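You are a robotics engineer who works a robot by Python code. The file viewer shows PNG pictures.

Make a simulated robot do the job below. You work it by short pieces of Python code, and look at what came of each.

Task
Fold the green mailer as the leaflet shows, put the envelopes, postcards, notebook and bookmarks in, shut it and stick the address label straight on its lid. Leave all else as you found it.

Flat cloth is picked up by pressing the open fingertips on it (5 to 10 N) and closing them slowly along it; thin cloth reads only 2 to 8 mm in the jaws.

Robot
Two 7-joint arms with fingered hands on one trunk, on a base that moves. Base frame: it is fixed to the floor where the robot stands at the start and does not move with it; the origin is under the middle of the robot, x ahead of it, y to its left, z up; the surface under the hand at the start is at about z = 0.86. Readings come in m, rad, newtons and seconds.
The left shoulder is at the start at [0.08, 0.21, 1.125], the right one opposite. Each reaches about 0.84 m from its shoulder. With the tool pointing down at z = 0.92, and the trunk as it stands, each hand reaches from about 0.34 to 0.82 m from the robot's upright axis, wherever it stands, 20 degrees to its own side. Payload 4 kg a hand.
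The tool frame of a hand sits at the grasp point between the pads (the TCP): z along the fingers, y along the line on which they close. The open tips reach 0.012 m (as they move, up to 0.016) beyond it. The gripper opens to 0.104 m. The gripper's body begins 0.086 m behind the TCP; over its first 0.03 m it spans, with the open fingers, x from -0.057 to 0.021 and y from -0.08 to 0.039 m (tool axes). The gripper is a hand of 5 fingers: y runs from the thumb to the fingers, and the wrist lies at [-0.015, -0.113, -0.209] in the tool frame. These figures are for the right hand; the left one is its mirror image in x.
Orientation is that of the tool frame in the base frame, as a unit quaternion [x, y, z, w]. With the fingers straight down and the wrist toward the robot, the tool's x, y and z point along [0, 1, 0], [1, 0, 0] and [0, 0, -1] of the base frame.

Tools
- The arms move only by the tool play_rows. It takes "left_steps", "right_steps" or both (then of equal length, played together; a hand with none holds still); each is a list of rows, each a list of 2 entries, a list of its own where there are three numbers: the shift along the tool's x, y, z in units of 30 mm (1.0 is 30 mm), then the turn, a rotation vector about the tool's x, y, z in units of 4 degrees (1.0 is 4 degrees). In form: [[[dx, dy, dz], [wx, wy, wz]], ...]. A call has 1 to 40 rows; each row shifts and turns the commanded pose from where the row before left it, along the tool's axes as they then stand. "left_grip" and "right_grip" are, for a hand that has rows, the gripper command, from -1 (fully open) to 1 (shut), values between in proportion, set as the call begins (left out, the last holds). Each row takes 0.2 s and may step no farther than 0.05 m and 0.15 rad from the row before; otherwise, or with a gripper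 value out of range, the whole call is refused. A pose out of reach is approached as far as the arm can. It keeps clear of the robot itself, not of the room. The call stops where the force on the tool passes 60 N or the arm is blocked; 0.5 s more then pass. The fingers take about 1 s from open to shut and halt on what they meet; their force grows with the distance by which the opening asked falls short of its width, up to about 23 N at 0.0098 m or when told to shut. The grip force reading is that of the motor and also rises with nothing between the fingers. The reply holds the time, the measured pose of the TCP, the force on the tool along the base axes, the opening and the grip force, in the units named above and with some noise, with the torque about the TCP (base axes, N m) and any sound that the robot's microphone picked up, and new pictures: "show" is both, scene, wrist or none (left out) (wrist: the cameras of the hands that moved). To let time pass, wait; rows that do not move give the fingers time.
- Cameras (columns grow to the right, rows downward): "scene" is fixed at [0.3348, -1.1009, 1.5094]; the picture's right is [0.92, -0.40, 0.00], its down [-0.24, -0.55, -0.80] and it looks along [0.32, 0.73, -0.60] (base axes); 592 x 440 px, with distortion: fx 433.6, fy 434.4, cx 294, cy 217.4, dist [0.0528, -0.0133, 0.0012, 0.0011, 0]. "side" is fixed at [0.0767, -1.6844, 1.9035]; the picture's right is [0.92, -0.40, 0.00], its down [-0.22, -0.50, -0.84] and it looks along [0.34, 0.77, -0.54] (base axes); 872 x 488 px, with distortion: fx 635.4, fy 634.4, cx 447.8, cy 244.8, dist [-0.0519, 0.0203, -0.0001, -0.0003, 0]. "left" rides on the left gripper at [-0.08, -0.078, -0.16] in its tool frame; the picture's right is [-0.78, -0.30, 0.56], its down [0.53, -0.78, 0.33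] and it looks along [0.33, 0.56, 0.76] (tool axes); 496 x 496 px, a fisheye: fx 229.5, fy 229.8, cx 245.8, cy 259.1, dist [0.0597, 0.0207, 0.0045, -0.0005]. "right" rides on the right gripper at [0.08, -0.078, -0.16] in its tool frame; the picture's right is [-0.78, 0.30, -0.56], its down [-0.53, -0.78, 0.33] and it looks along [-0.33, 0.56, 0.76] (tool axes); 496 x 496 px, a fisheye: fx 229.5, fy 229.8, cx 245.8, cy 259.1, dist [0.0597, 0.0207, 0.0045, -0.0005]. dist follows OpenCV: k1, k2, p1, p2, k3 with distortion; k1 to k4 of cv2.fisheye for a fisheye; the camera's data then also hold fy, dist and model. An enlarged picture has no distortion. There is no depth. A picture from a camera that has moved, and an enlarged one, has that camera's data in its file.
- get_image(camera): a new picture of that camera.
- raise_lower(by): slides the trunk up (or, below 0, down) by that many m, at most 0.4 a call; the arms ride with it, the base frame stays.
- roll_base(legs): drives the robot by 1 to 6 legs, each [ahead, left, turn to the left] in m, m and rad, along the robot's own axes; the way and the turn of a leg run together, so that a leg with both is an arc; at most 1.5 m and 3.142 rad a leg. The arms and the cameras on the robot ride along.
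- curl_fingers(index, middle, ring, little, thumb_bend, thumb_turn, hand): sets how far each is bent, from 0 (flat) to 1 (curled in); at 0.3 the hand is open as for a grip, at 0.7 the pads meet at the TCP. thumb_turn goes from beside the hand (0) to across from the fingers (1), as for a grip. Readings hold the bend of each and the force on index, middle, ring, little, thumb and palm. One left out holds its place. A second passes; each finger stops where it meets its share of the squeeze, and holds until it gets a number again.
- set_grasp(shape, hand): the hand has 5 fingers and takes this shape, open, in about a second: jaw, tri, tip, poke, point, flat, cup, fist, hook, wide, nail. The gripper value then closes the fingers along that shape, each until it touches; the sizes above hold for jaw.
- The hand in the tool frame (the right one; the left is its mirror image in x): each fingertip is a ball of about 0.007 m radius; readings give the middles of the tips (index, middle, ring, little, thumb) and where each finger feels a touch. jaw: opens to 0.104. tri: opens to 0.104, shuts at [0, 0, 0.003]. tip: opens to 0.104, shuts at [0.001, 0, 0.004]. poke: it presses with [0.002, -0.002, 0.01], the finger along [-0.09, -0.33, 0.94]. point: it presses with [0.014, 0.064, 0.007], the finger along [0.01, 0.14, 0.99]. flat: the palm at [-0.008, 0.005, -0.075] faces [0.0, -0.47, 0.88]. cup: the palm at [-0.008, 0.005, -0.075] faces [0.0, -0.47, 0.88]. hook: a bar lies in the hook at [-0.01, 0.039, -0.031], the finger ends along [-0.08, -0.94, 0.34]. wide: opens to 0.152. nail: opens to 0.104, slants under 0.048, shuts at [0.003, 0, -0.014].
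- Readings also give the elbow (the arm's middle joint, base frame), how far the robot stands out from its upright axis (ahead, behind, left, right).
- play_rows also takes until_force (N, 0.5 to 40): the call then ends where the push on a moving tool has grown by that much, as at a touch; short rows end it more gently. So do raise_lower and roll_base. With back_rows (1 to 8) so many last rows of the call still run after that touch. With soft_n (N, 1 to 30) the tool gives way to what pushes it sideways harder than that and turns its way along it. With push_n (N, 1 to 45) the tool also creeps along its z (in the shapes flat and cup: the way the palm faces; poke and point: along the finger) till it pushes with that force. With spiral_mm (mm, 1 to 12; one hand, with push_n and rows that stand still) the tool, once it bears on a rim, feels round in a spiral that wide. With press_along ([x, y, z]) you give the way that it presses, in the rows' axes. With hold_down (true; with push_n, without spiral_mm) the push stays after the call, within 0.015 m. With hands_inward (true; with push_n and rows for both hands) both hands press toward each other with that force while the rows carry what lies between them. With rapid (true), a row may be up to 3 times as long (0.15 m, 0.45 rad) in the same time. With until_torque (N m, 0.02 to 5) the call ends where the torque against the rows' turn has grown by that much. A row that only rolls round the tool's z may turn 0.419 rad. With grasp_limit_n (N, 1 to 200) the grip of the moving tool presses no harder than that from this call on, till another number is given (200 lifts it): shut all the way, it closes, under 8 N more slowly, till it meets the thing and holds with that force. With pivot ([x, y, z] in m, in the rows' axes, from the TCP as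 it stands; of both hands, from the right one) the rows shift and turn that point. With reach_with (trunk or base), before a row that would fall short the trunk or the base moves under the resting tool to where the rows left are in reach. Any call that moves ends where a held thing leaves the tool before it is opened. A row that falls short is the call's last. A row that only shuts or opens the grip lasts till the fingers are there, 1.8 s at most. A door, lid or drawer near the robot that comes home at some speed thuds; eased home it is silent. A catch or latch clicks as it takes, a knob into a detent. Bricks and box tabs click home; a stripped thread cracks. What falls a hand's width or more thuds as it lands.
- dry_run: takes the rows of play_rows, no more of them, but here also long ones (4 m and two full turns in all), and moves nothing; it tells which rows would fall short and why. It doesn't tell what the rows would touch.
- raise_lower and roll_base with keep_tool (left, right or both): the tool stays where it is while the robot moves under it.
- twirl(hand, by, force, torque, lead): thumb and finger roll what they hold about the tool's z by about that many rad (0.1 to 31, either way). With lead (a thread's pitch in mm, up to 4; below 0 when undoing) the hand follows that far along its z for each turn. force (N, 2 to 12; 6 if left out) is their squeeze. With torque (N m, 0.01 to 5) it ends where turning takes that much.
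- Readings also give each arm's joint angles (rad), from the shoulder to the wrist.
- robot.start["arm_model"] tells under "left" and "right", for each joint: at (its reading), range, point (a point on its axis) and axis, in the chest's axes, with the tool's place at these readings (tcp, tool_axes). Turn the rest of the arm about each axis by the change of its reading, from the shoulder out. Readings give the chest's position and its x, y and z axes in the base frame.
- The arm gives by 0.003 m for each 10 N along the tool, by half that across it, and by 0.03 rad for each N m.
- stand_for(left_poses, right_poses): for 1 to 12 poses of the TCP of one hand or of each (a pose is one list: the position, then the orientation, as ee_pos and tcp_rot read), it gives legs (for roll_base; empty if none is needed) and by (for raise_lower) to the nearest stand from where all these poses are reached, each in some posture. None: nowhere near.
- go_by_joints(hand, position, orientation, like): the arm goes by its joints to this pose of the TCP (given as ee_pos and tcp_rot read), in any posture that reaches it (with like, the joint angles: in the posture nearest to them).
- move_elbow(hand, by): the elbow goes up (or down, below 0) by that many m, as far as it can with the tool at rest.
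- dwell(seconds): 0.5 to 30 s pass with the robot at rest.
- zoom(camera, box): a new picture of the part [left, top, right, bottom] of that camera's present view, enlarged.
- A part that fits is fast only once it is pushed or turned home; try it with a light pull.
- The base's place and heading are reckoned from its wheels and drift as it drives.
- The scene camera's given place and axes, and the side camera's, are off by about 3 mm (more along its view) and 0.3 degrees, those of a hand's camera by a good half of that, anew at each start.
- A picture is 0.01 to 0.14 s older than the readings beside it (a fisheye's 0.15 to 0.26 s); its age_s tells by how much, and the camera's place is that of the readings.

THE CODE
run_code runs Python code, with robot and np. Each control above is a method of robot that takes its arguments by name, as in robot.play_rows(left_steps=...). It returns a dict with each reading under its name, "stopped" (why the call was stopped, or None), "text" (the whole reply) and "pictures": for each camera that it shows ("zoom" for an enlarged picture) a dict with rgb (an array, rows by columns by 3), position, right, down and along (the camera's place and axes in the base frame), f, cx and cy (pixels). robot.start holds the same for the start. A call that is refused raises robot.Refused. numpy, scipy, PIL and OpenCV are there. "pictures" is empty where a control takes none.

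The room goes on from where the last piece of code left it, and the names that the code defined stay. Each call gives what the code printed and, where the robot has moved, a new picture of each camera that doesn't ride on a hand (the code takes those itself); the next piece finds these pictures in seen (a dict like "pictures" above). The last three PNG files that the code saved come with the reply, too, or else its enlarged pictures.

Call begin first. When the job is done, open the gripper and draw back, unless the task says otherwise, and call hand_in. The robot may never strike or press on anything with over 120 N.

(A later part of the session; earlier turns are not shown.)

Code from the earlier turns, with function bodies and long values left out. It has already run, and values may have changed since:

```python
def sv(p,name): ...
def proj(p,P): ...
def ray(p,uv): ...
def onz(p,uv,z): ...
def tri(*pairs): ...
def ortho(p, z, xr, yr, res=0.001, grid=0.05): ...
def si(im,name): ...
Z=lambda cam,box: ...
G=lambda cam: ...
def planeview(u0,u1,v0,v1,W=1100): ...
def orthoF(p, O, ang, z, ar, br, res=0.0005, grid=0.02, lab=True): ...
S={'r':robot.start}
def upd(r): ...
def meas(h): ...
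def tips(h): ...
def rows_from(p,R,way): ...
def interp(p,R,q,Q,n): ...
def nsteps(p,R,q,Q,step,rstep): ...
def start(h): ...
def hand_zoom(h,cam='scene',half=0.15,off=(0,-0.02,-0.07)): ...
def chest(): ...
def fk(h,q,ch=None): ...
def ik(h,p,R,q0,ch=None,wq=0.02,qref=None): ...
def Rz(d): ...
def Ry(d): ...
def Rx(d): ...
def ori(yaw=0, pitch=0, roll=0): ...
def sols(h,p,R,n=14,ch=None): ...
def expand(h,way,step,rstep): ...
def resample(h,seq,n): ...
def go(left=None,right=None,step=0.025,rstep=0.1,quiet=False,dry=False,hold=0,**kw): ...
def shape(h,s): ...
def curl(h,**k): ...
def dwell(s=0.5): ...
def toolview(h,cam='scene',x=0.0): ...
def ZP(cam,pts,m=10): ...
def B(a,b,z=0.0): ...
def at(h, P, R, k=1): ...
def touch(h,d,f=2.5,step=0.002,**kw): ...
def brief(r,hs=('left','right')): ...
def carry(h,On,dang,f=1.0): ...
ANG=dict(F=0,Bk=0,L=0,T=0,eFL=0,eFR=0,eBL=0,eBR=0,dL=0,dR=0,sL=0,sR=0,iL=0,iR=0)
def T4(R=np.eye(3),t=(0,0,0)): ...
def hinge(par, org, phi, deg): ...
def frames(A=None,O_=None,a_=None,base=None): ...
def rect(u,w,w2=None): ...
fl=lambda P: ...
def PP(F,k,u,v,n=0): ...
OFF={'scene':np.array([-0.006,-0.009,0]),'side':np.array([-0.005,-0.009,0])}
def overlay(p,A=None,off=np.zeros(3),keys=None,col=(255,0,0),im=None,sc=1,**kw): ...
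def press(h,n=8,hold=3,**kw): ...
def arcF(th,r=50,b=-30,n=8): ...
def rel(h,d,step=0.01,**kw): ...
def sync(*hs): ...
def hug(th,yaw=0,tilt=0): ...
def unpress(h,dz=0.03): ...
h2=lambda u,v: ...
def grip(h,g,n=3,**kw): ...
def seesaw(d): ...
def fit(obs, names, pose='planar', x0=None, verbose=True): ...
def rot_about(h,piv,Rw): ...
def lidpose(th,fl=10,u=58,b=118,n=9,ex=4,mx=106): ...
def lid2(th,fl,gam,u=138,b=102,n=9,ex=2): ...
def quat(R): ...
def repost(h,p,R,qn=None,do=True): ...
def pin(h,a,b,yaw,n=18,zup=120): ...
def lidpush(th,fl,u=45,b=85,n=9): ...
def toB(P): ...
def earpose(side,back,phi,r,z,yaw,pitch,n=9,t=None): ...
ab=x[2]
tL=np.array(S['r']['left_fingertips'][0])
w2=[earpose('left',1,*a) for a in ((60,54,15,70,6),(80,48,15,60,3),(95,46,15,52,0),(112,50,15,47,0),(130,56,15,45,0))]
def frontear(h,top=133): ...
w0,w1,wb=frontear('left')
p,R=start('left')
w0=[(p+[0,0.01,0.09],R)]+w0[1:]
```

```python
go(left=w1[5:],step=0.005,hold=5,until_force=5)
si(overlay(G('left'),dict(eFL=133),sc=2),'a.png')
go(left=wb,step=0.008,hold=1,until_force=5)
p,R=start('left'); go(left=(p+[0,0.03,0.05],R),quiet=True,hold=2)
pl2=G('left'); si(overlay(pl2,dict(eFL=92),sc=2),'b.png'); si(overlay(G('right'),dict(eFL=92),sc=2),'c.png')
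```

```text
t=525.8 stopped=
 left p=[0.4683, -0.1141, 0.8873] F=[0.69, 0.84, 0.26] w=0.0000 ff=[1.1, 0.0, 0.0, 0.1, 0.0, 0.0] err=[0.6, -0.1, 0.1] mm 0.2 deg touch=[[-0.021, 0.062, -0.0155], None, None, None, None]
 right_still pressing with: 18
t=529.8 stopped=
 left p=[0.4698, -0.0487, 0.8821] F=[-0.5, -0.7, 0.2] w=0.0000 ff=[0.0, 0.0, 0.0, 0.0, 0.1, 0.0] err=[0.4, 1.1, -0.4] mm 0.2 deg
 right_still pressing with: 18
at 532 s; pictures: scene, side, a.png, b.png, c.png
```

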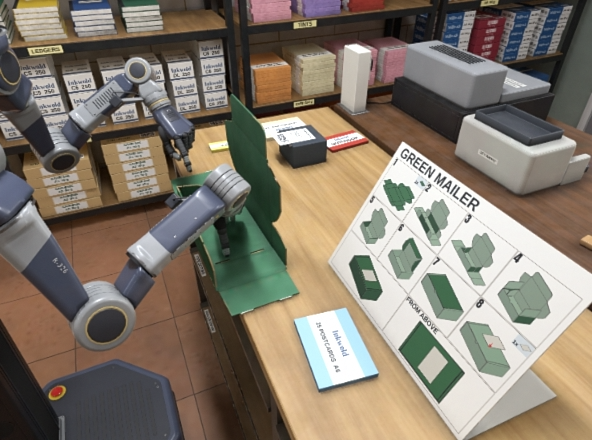

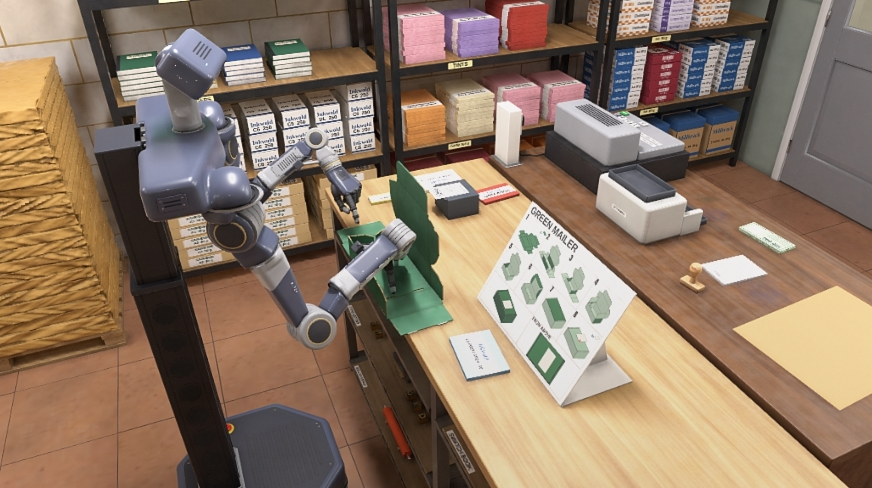

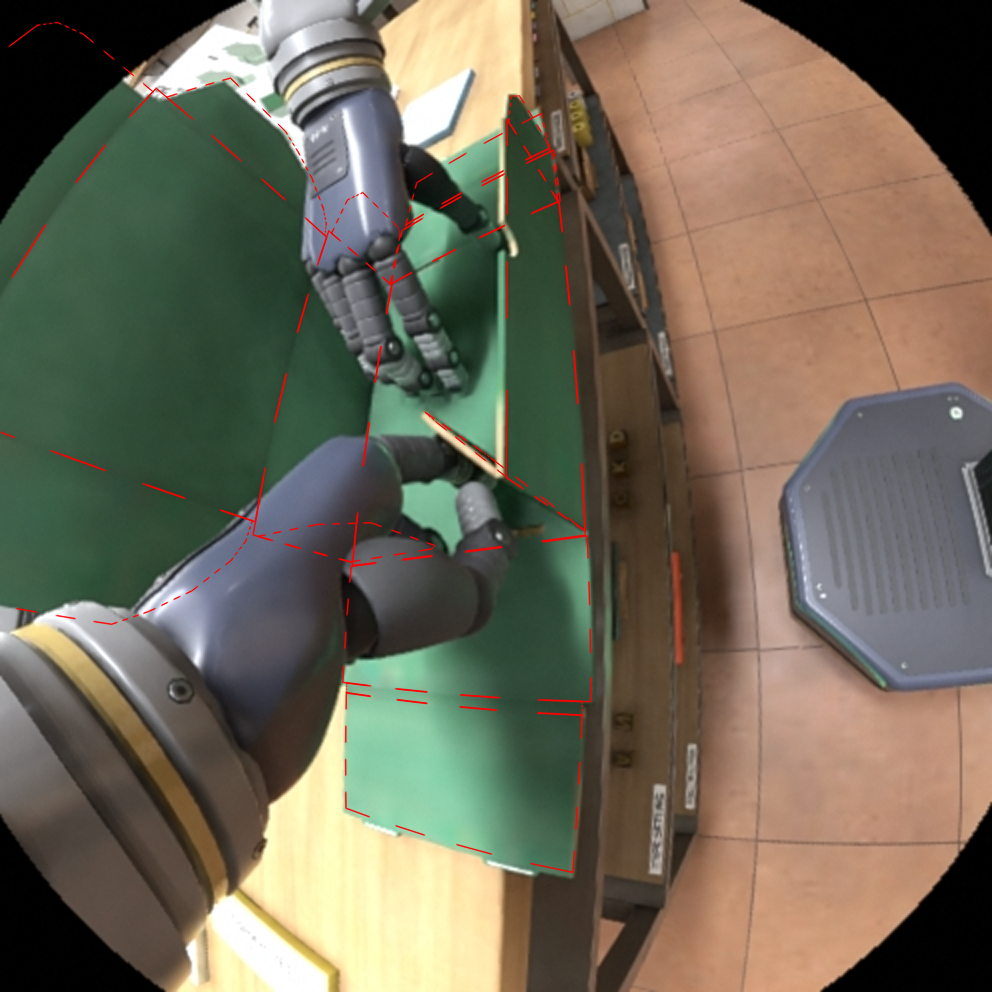

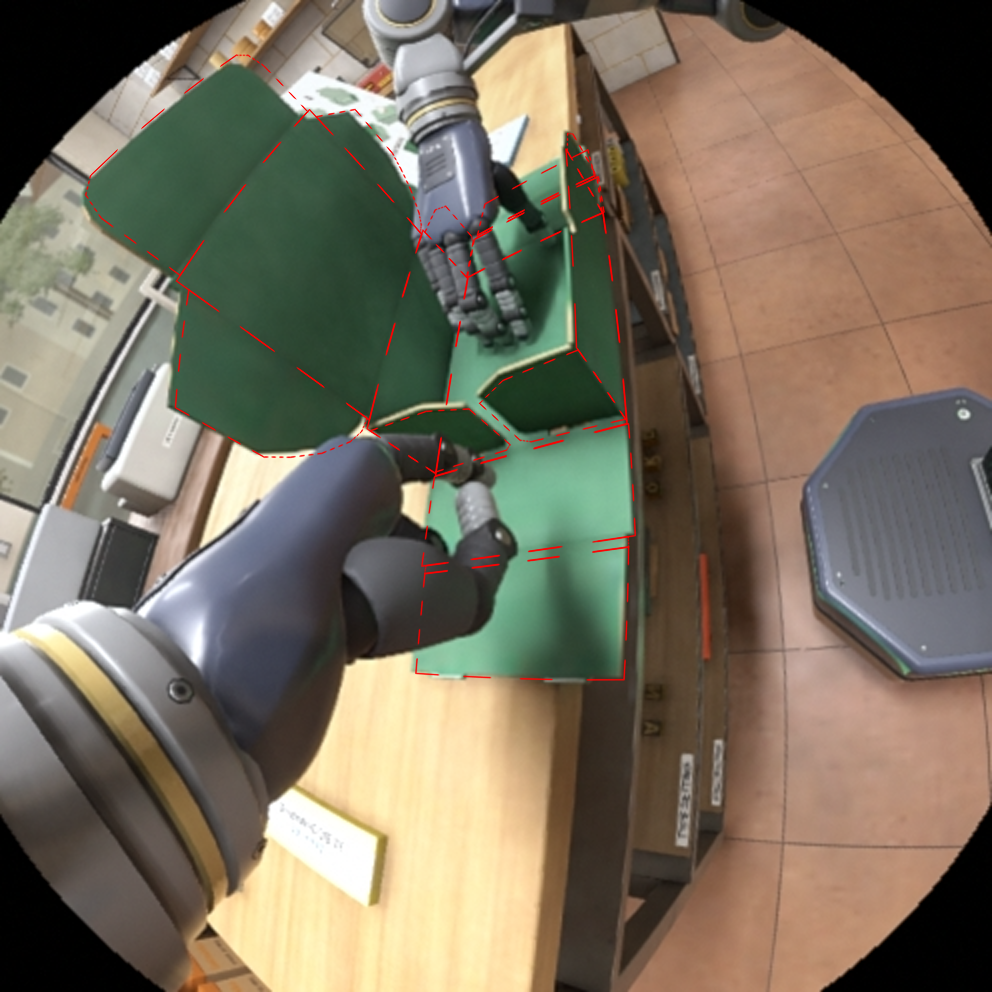

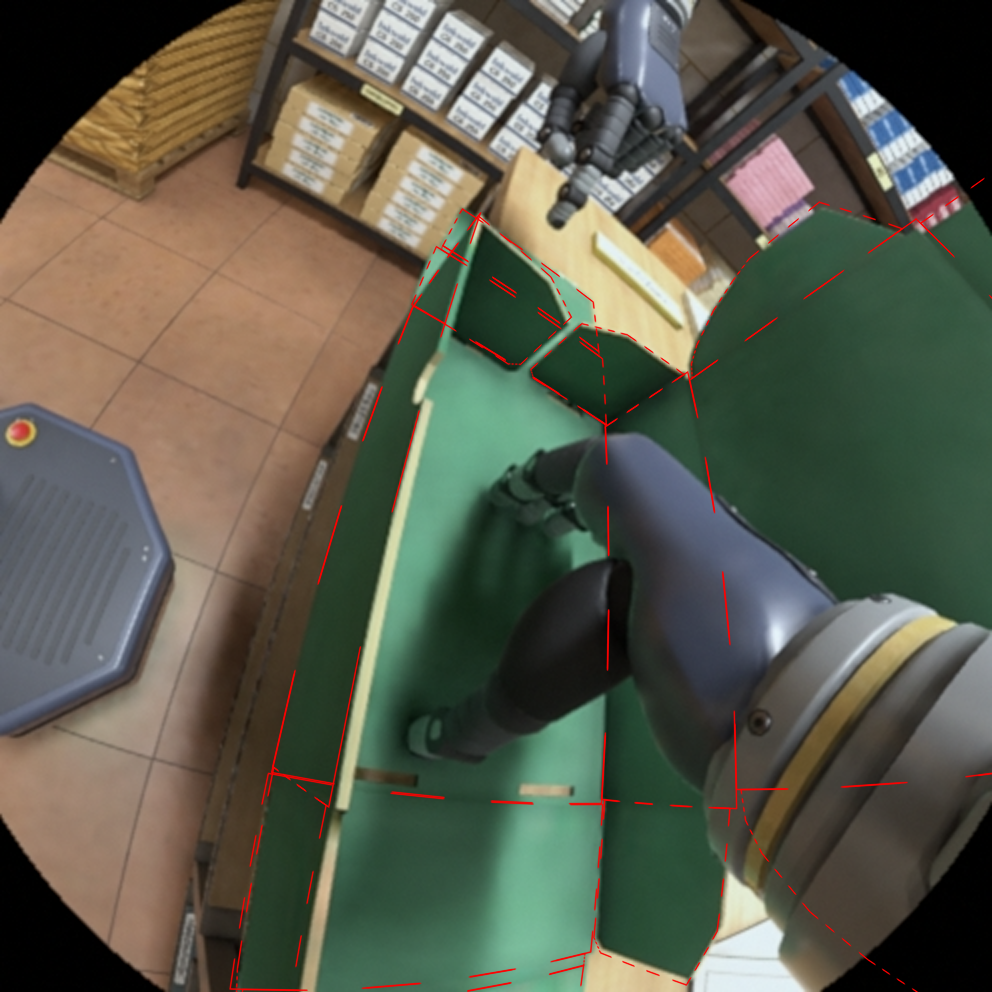

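```python
ANG.update(eFL=95,F=91)
unpress('right',0.11)
go(right=[(B(-45,-150,140),ori(70,2)),(B(-20,-260,130),ori(75,5))],quiet=True)
shape('right','point'); shape('left','jaw'); r=dwell(0.5); tR=np.array(r['right_fingertips'][0]); print(tR); sync()
go(left=(B(-30,130,140),ori(-72,2)),quiet=True)
pin('left',-12,22,-78)
def backear(h,top=133):
    w0=[earpose(h,1,0,120,90,90,12,n=14),earpose(h,1,0,100,20,92,12,n=15),earpose(h,1,0,58,15,93,12,n=14)]
    w1=[earpose(h,1,*a) for a in ((5,58,15,94,12),(20,58,15,90,12),(40,58,15,80,10),(60,54,15,70,6),(80,48,15,60,3),(95,46,15,52,0),(112,50,15,47,0),(top,56,15,45,0))]
    wb=[earpose(h,1,*a) for a in ((112,50,15,47,0),(95,46,15,52,0),(80,50,15,60,3),(65,60,20,62,3))]
    return w0,w1,wb
w0,w1,wb=backear('right'); go(right=w0+w1,dry=True)
pl2=G('left'); si(overlay(pl2,sc=2),'b.png'); pr2=G('right'); si(overlay(pr2,sc=2),'c.png')
```

```text
[0.014  0.062  0.0002]
t=550.1 stopped=stopped in row 8 (left hand): the force on the tool changed by as much as w
 left p=[0.5059, -0.2429, 0.8739] F=[-0.4, -1.3, 1.4] w=0.1040 ff=[0.0, 0.0, 0.0, 0.0, 1.4, 0.1] touch=[None, None, None, None, [-0.0011, -0.0601, 0.0077]]
 stopped in row 8 (left hand): the force on the tool changed by as much as was asked; the commanded pose now lies on the row's line, as far along as the tool got
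t=551.3 stopped=
 left p=[0.5066, -0.245, 0.8716] F=[-0.4, -0.91, 13.8] w=0.1035 ff=[0.0, 5.5, 0.0, 0.0, 12.5, 0.0] touch=[None, [0.0089, 0.062, 0.0106], None, None, [0.0001, -0.061, 0.0061]]
 left_still pressing with: 18
every row is in reach
right fingertips at the last pose, as now bent (base frame): [[0.551, -0.354, 0.876], [0.52, -0.42, 0.933], [0.528, -0.432, 0.939], [0.538, -0.44, 0.942], [0.527, -0.374, 0.903]]
at 551 s; pictures: scene, side, b.png, c.png
```

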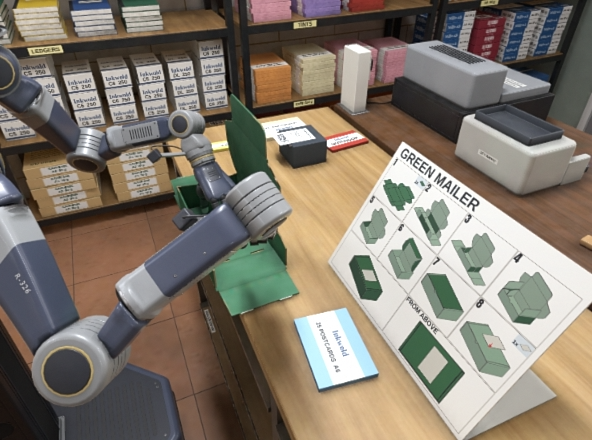

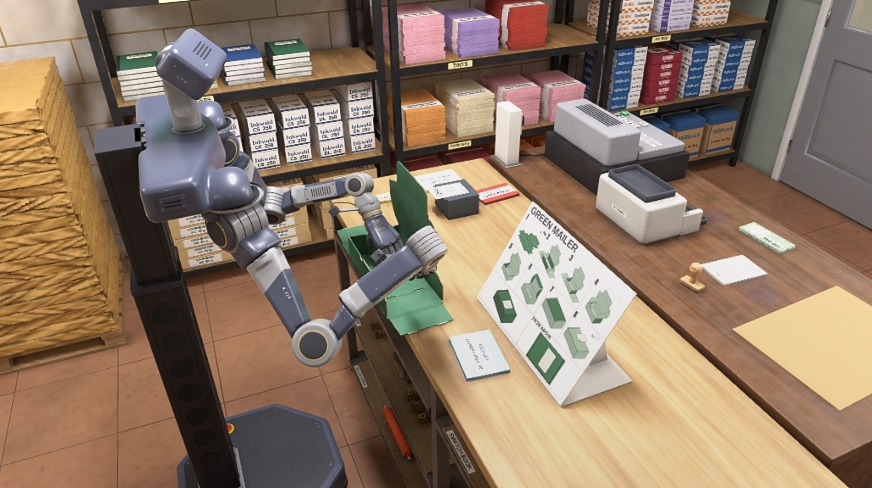

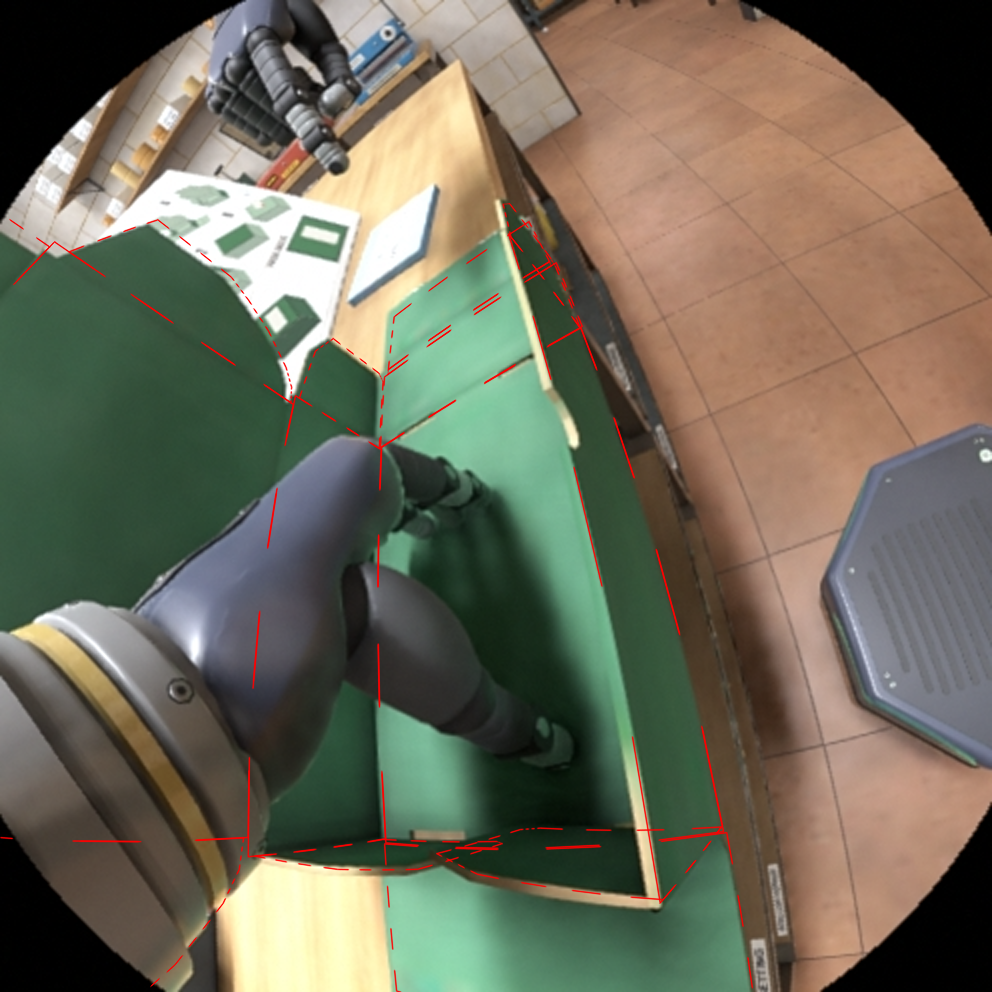

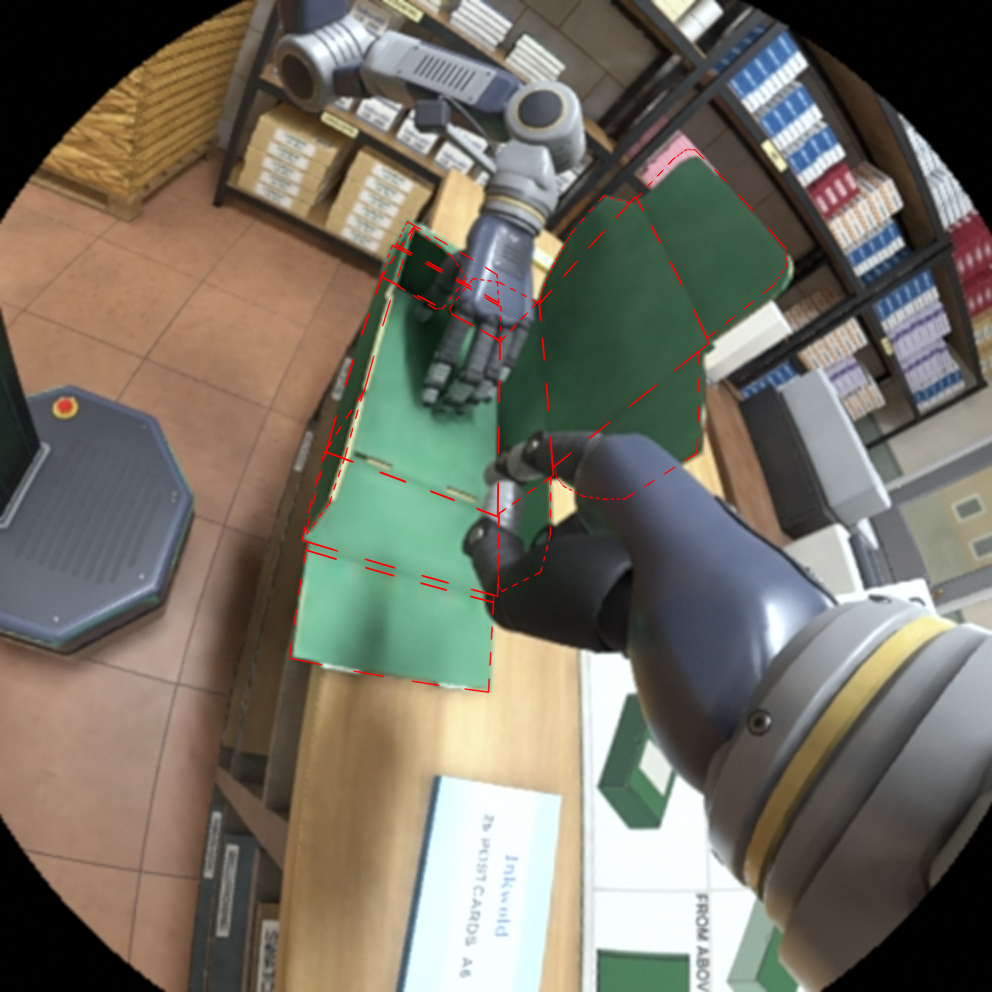

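```python
Ob=np.array([0.5185,-0.2662]); w0,w1,wb=backear('right')
go(right=w0[:1],quiet=True); r=go(right=w0[1:],step=0.012,hold=1,until_force=3)
if not r['stopped']:
    r=go(right=w1[:3],step=0.005,until_force=5)
if not r['stopped']:
    r=go(right=w1[3:],step=0.005,hold=5,until_force=5)
    si(overlay(G('right'),dict(eBR=133),sc=2),'a.png')
if not r['stopped']:
    go(right=wb,step=0.008,hold=2,until_force=5)
si(overlay(G('left'),dict(eBR=92),sc=2),'b.png'); si(overlay(G('right'),dict(eBR=92),sc=2),'c.png')
```

```text
t=558.2 stopped=
 right p=[0.6312, -0.5011, 0.8636] F=[-0.6, 0.4, 0.1] w=0.0958 ff=[0.0, 0.0, 0.0, 0.0, 0.0, 0.0] err=[-0.3, 0.2, 1.3] mm 0.2 deg
 left_still pressing with: 18
t=561.4 stopped=
 right p=[0.5742, -0.4964, 0.866] F=[0.7, -1.0, 0.1] w=0.0000 ff=[1.0, 0.0, 0.0, 0.0, 0.0, 0.0] err=[1.2, 0.8, 1.6] mm 0.3 deg touch=[[0.0185, 0.0682, 0.006], None, None, None, None]
 left_still pressing with: 18
t=568.5 stopped=
 right p=[0.5197, -0.4074, 0.8769] F=[-0.6, -0.69, 0.2] w=0.0000 ff=[0.9, 0.0, 0.0, 0.1, 0.1, 0.0] err=[2.0, -0.0, 1.7] mm 0.1 deg touch=[[0.0113, 0.0716, 0.0001], None, None, None, None]
 left_still pressing with: 18
t=572.7 stopped=
 right p=[0.5328, -0.4794, 0.8775] F=[-0.12, -0.12, 0.02] w=0.0000 ff=[0.1, 0.0, 0.0, 0.0, 0.1, 0.1] err=[0.1, 0.4, 0.5] mm 0.2 deg
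 left_still pressing with: 18
at 573 s; pictures: scene, side, a.png, b.png, c.png
```

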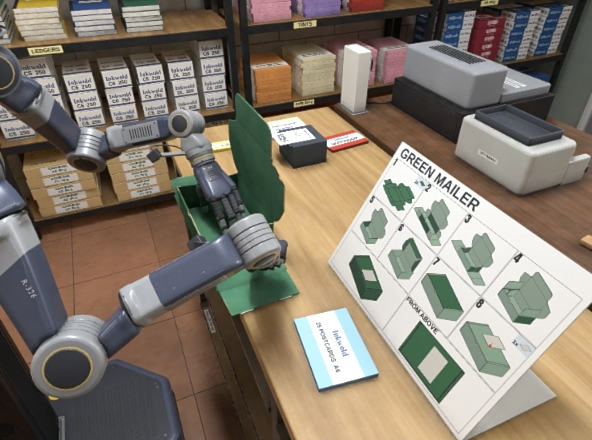

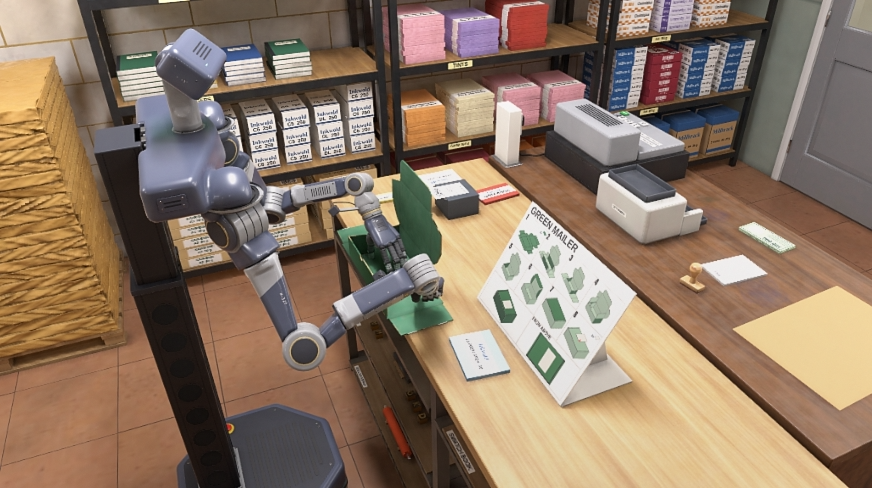

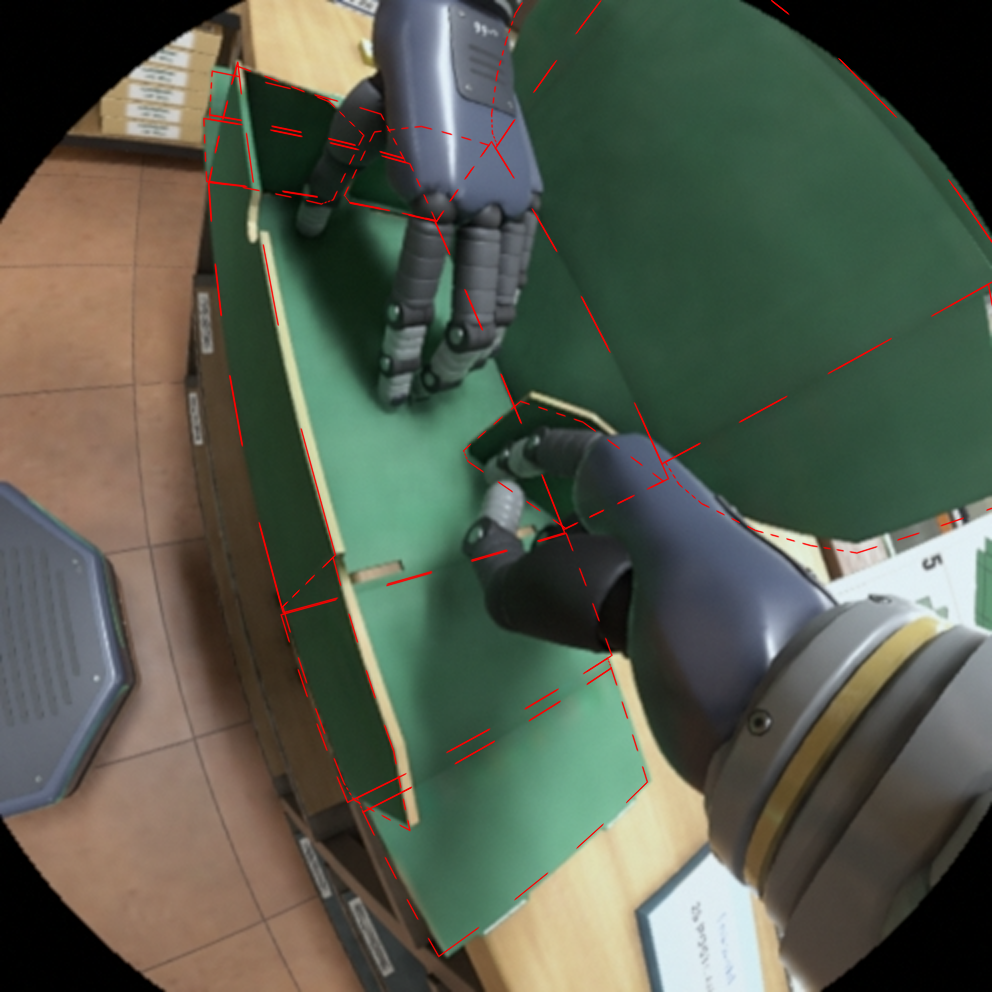

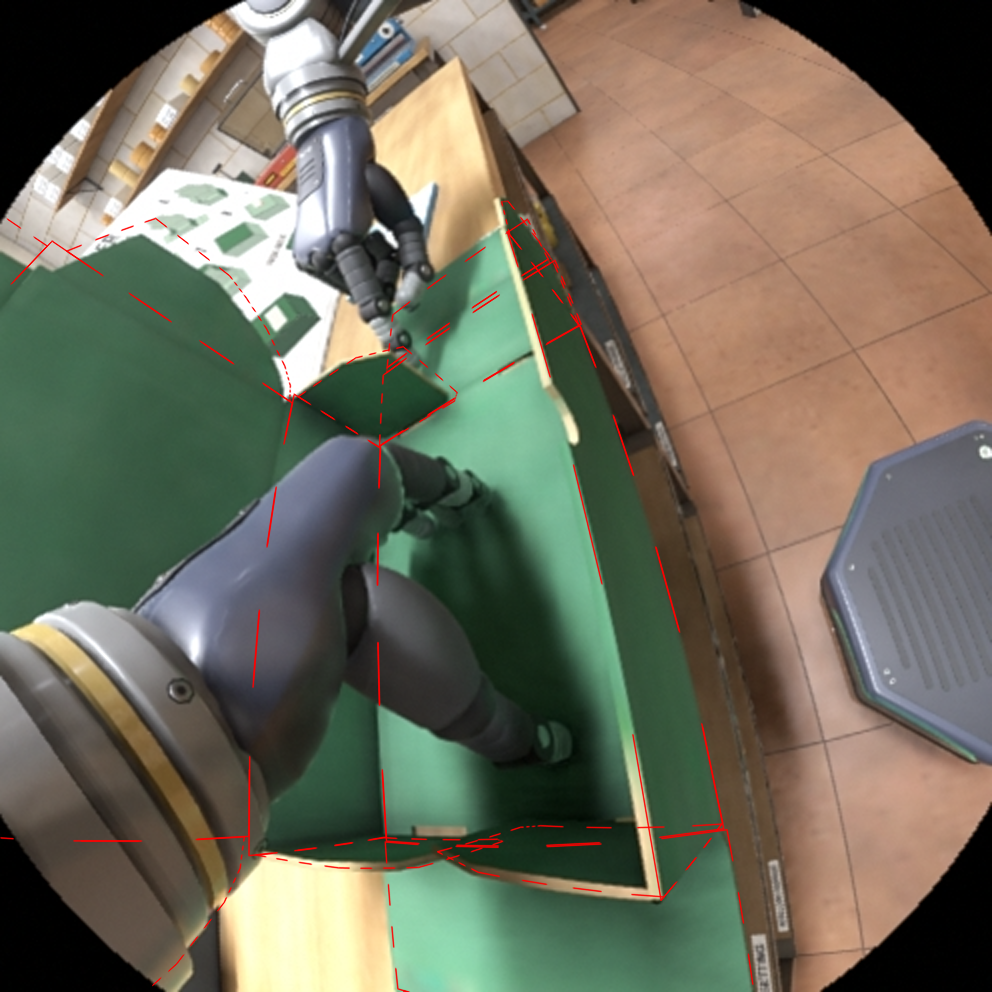

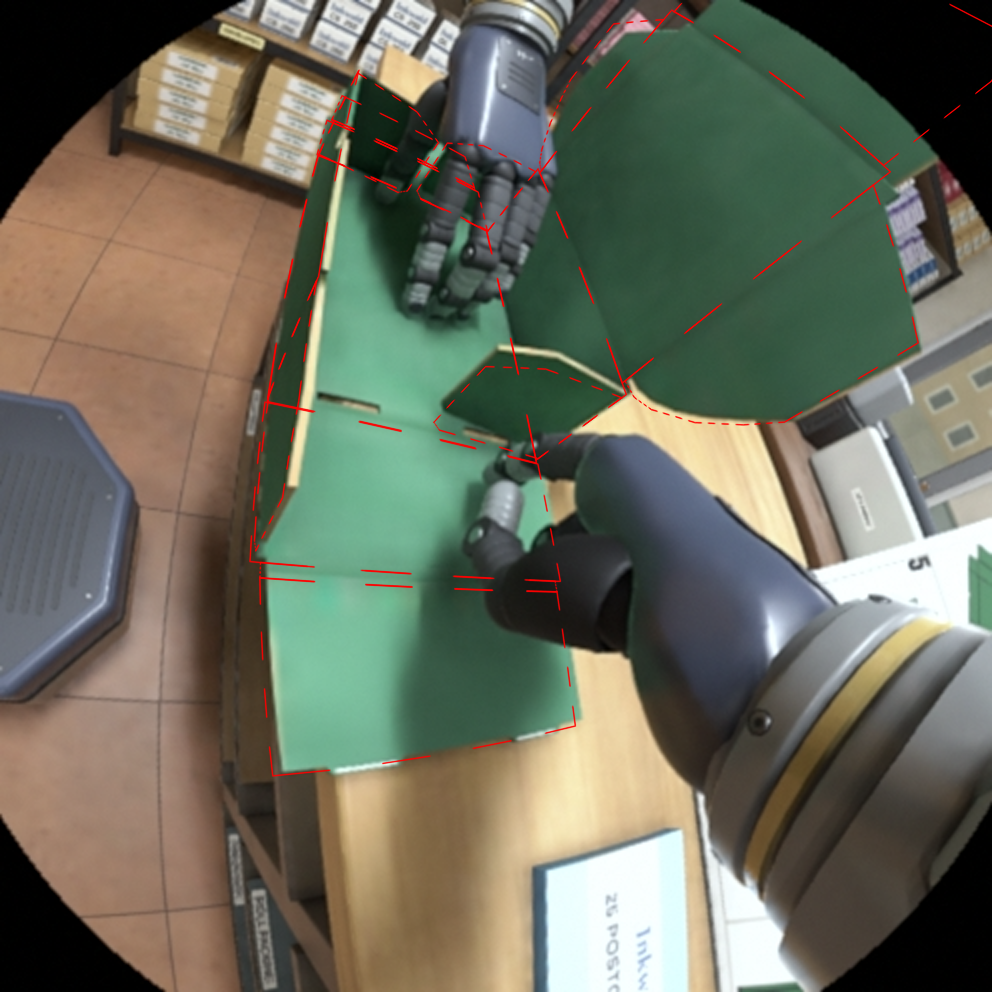

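```python
ANG.update(eBR=97,Bk=87,L=2)
w0,w1,wb=frontear('right',131)
p,R=start('right'); w0=[(p+[0,-0.01,0.09],R)]+w0[1:]
go(right=w0+w1,dry=True)
go(right=w0,step=0.02,quiet=True)
r=go(right=w1[:5],step=0.005,until_force=5)
if not r['stopped']: r=go(right=w1[5:],step=0.005,hold=5,until_force=5)
if not r['stopped']:
    go(right=wb,step=0.008,hold=1,until_force=5)
    p,R=start('right'); go(right=(p+[0,-0.03,0.06],R),quiet=True,hold=2)
pl2=G('left'); pr2=G('right'); si(overlay(pl2,dict(eFR=93),sc=2),'b.png'); si(overlay(pr2,dict(eFR=93),sc=2),'c.png')
```

```text
every row is in reach
right fingertips at the last pose, as now bent (base frame): [[0.488, -0.358, 0.883], [0.483, -0.426, 0.946], [0.496, -0.435, 0.952], [0.508, -0.439, 0.955], [0.473, -0.383, 0.912]]
t=584.2 stopped=
 right p=[0.4766, -0.4663, 0.8744] F=[0.2, -0.6, -0.3] w=0.0961 ff=[1.2, 0.0, 0.1, 0.0, 0.0, 0.0] err=[0.7, -1.1, 1.4] mm 0.1 deg touch=[[0.0187, 0.0684, -0.0029], None, None, None, None]
 left_still pressing with: 18
t=587.9 stopped=
 right p=[0.4769, -0.4209, 0.8887] F=[0.48, -0.65, -0.08] w=0.0961 ff=[1.0, 0.1, 0.0, 0.1, 0.0, 0.1] err=[2.2, -0.4, 1.1] mm 0.4 deg touch=[[0.0214, 0.0646, -0.0175], None, None, None, None]
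 left_still pressing with: 18
t=591.0 stopped=
 right p=[0.4782, -0.4836, 0.8829] F=[-0.5, 0.9, 0.1] w=0.0961 ff=[0.0, 0.0, 0.1, 0.0, 0.0, 0.1] err=[0.7, -0.5, -0.1] mm 0.2 deg
 left_still pressing with: 18
at 592 s; pictures: scene, side, b.png, c.png
```

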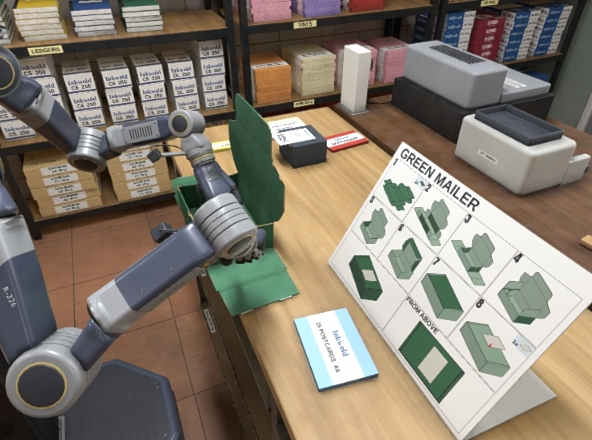

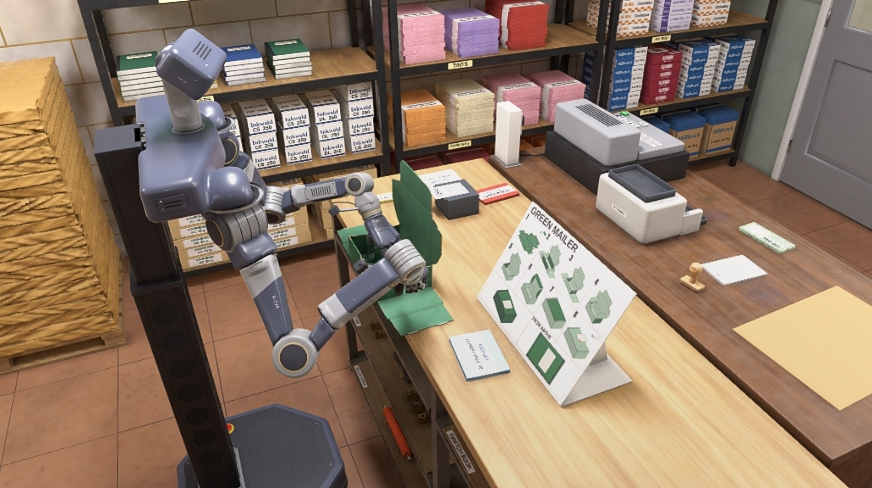

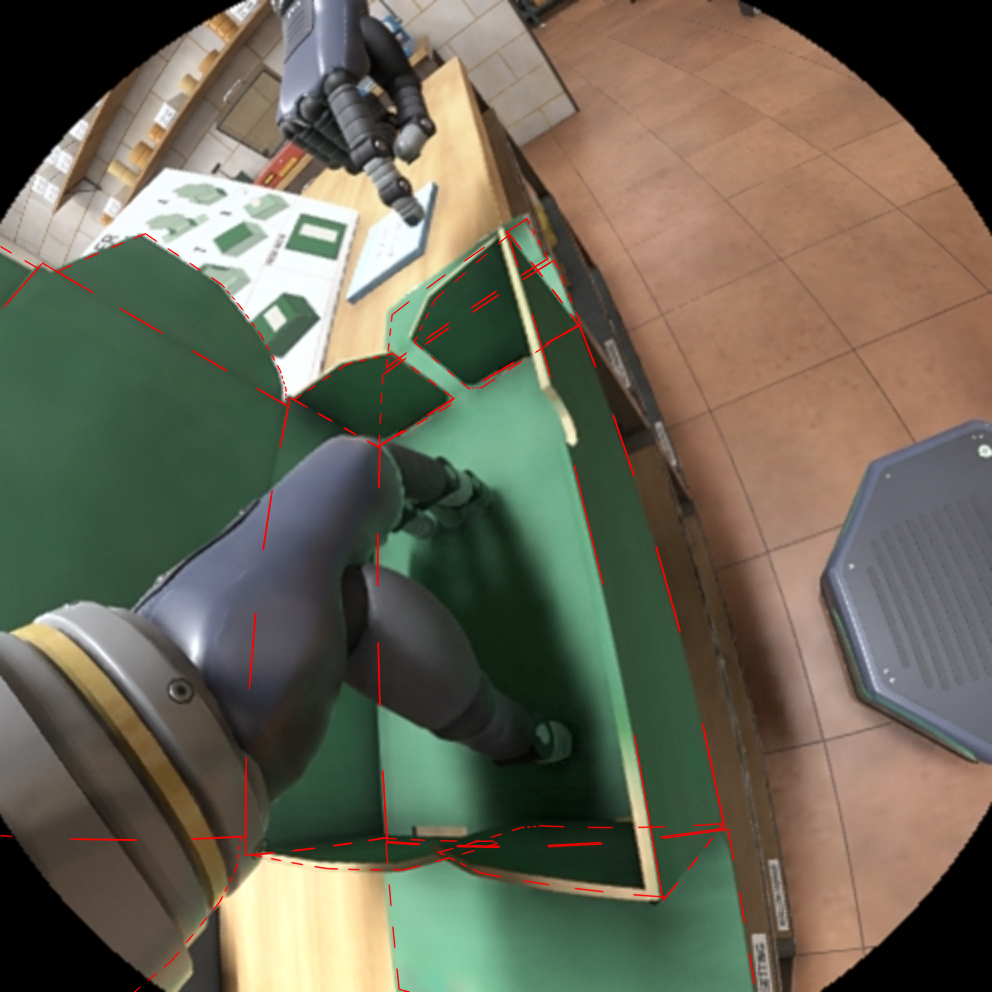

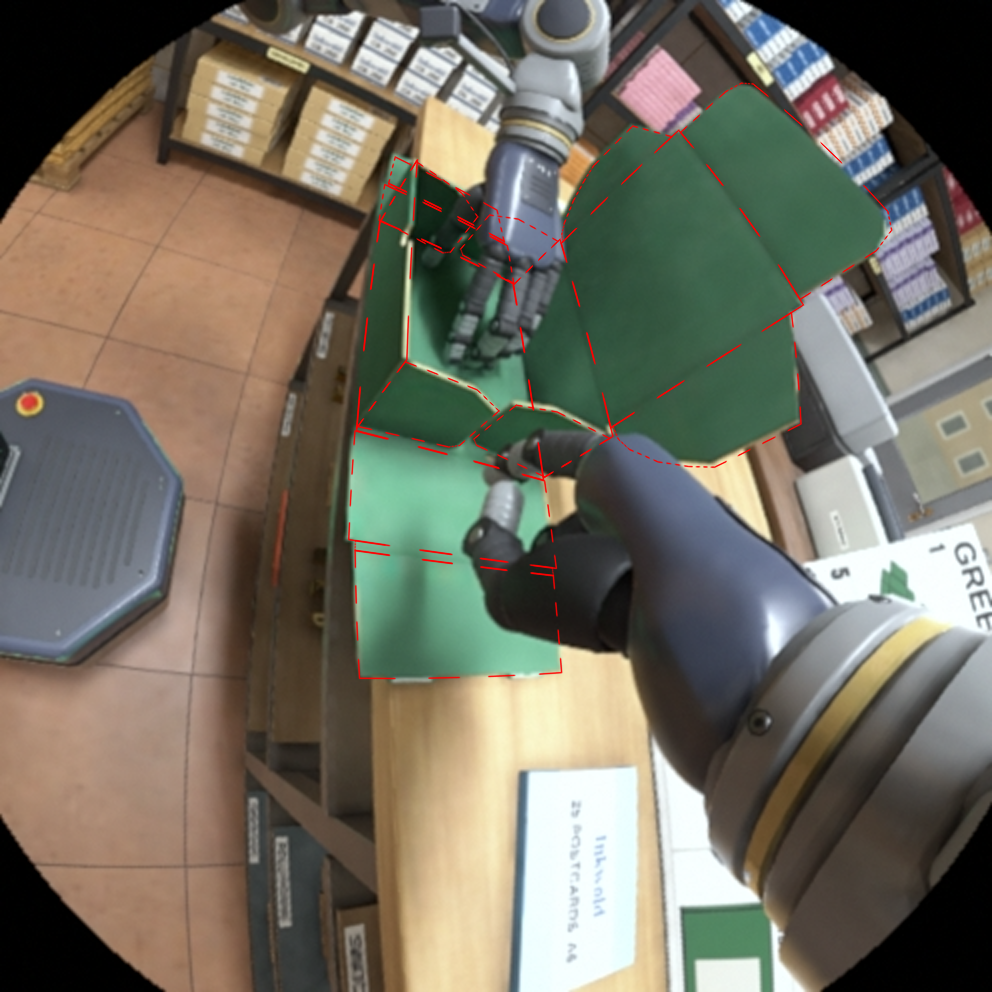

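```python
ANG.update(eFR=93)
p,R=start('right'); go(right=([0.38,-0.56,0.98],ori(30,8)),quiet=True)
shape('right','flat'); r=dwell(1); tR=np.array(r['right_fingertips'][1]); print(r['right_fingertips']); sync('right')
def sidept(h,th,phi,rho,a,n=9):
    k='L' if h=='left' else 'R'; F=frames({'s'+k:th,'i'+k:phi})
    return PP(F,'i'+k,rho,a if k=='R' else -a,-n)
def sidepose(h,th,phi,rho,a,yaw,pitch,n=9):
    s=1 if h=='left' else -1
    return at(h,sidept(h,th,phi,rho,a,n),ori(ab-s*yaw,pitch),tL if s==1 else tR)
def sidepaths(h):
    w0=[sidepose(h,0,0,28,-105,20,10,n=-40),sidepose(h,0,0,28,-100,20,10,n=30),sidepose(h,0,0,28,-63,20,10,n=30)]
    w1=[sidepose(h,*a) for a in ((0,0,28,-63,20,10),(12,0,28,-62,20,10),(25,1,30,-55,28,10),(40,2,32,-38,50,10),(55,3,35,-20,72,8),(70,3,35,-8,85,5),(88,4,35,-8,88,5))]
    return w0,w1
w0,w1=sidepaths('right'); go(right=w0+w1,dry=True)
go(right=w0[:1],quiet=True); go(right=w0[1:],step=0.01,until_force=4); print(tips('right'))
si(overlay(G('right'),sc=2),'c.png')
```

```text
[[0.0121, 0.0963, -0.0255], [-0.0111, 0.1066, -0.0195], [-0.0332, 0.0978, -0.0246], [-0.0552, 0.0757, -0.0371], [0.04, 0.0564, -0.0468]]
every row is in reach
right fingertips at the last pose, as now bent (base frame): [[0.489, -0.408, 0.979], [0.512, -0.398, 0.974], [0.534, -0.407, 0.978], [0.555, -0.43, 0.989], [0.46, -0.449, 0.998]]
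t=604.5 stopped=
 right p=[0.3617, -0.5209, 0.7928] F=[0.8, -0.7, -0.6] w=0.0961 ff=[0.0, 0.0, 0.0, 0.0, 0.0, 0.0] err=[1.4, 1.2, -0.5] mm 0.5 deg
 left_still pressing with: 18
[[ 0.44169    -0.47673948  0.83429456]
 [ 0.45996845 -0.49502862  0.83003364]
 [ 0.45970495 -0.51833346  0.83355147]
 [ 0.44415759 -0.5476265   0.84165131]
 [ 0.39155584 -0.46642295  0.84858602]]
at 605 s; pictures: scene, side, c.png
```

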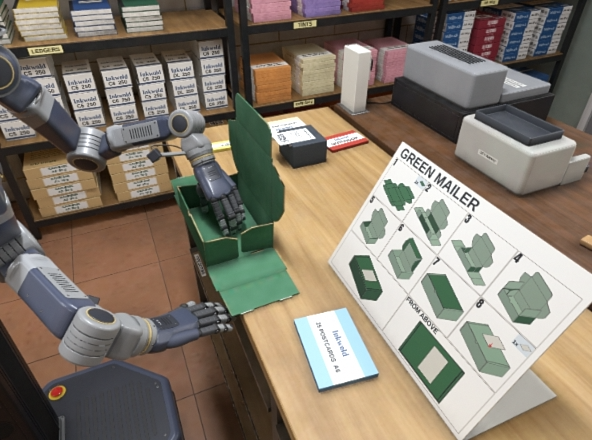

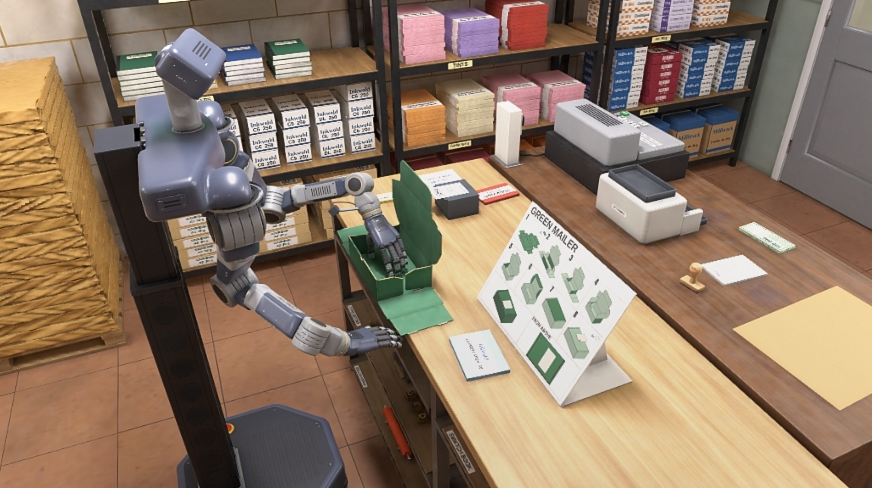

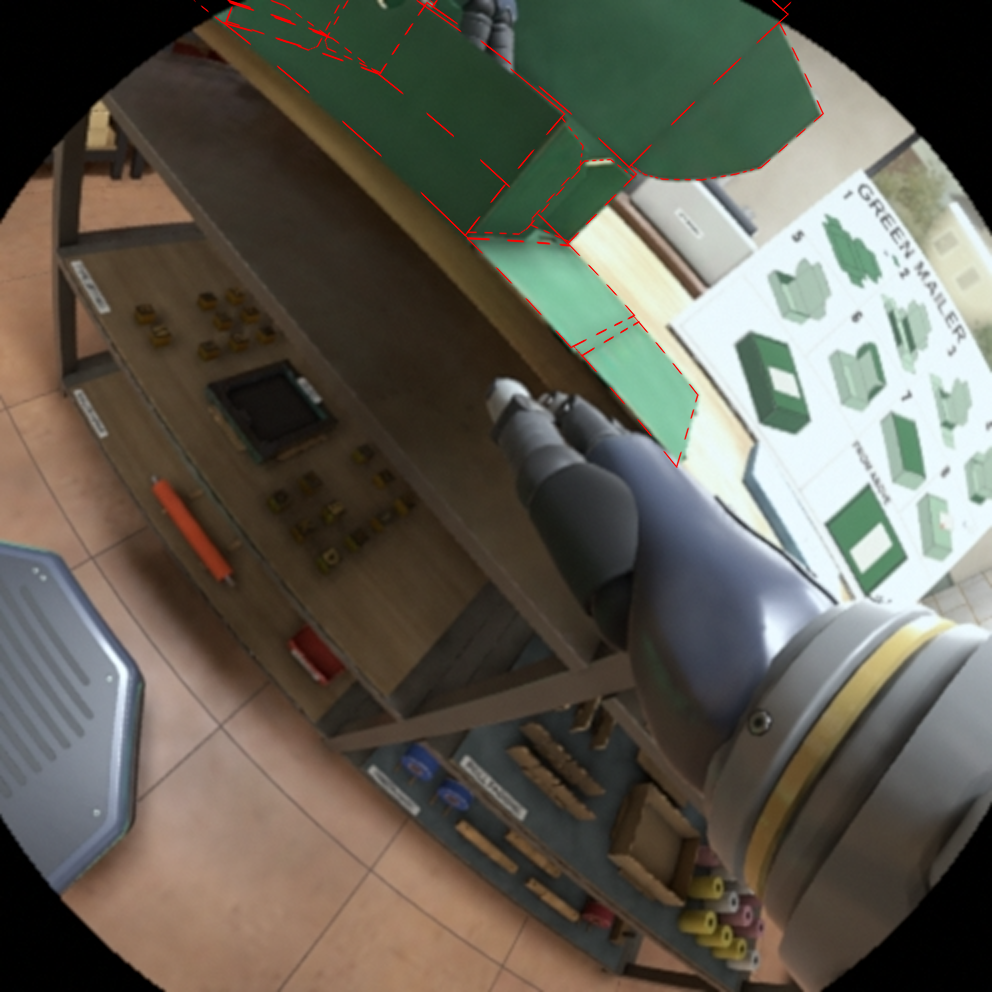

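```python
print(S['r']['right_joint angles'],S['r']['right_elbow'])
r=go(right=w1[:4],step=0.006,hold=2,until_force=5); brief(S['r'],['left'])
si(overlay(G('right'),dict(sR=42,iR=2),sc=2),'c.png'); si(overlay(G('left'),dict(sR=42,iR=2),sc=2),'b.png')
si(overlay(Z('scene',[150,170,330,330]),dict(sR=42,iR=2),off=OFF['scene'],sc=1.5),'a.png')
```

```text
[1.436, -0.489, -0.339, 1.981, 0.661, -1.484, -1.562] [0.1023, -0.3126, 0.9763]
t=612.5 stopped=
 right p=[0.4129, -0.5507, 0.8885] F=[-0.35, -0.95, -0.77] w=0.0000 ff=[1.0, 0.1, 0.0, 0.0, 0.0, 0.0] err=[1.6, 0.1, -0.7] mm 0.4 deg touch=[[0.0168, 0.1041, -0.0389], None, None, None, None]
 left_still pressing with: 18
t=612.5 stopped=
 left p=[0.5073, -0.243, 0.872] F=[-0.04, 1.07, 18.48] w=0.0958 ff=[0.1, 4.4, 0.1, 0.1, 14.0, 0.0] touch=[None, [0.0085, 0.0613, 0.0122], None, None, [-0.0039, -0.0655, 0.0068]]
 left_still pressing with: 18
at 614 s; pictures: scene, side, c.png, b.png, a.png
```

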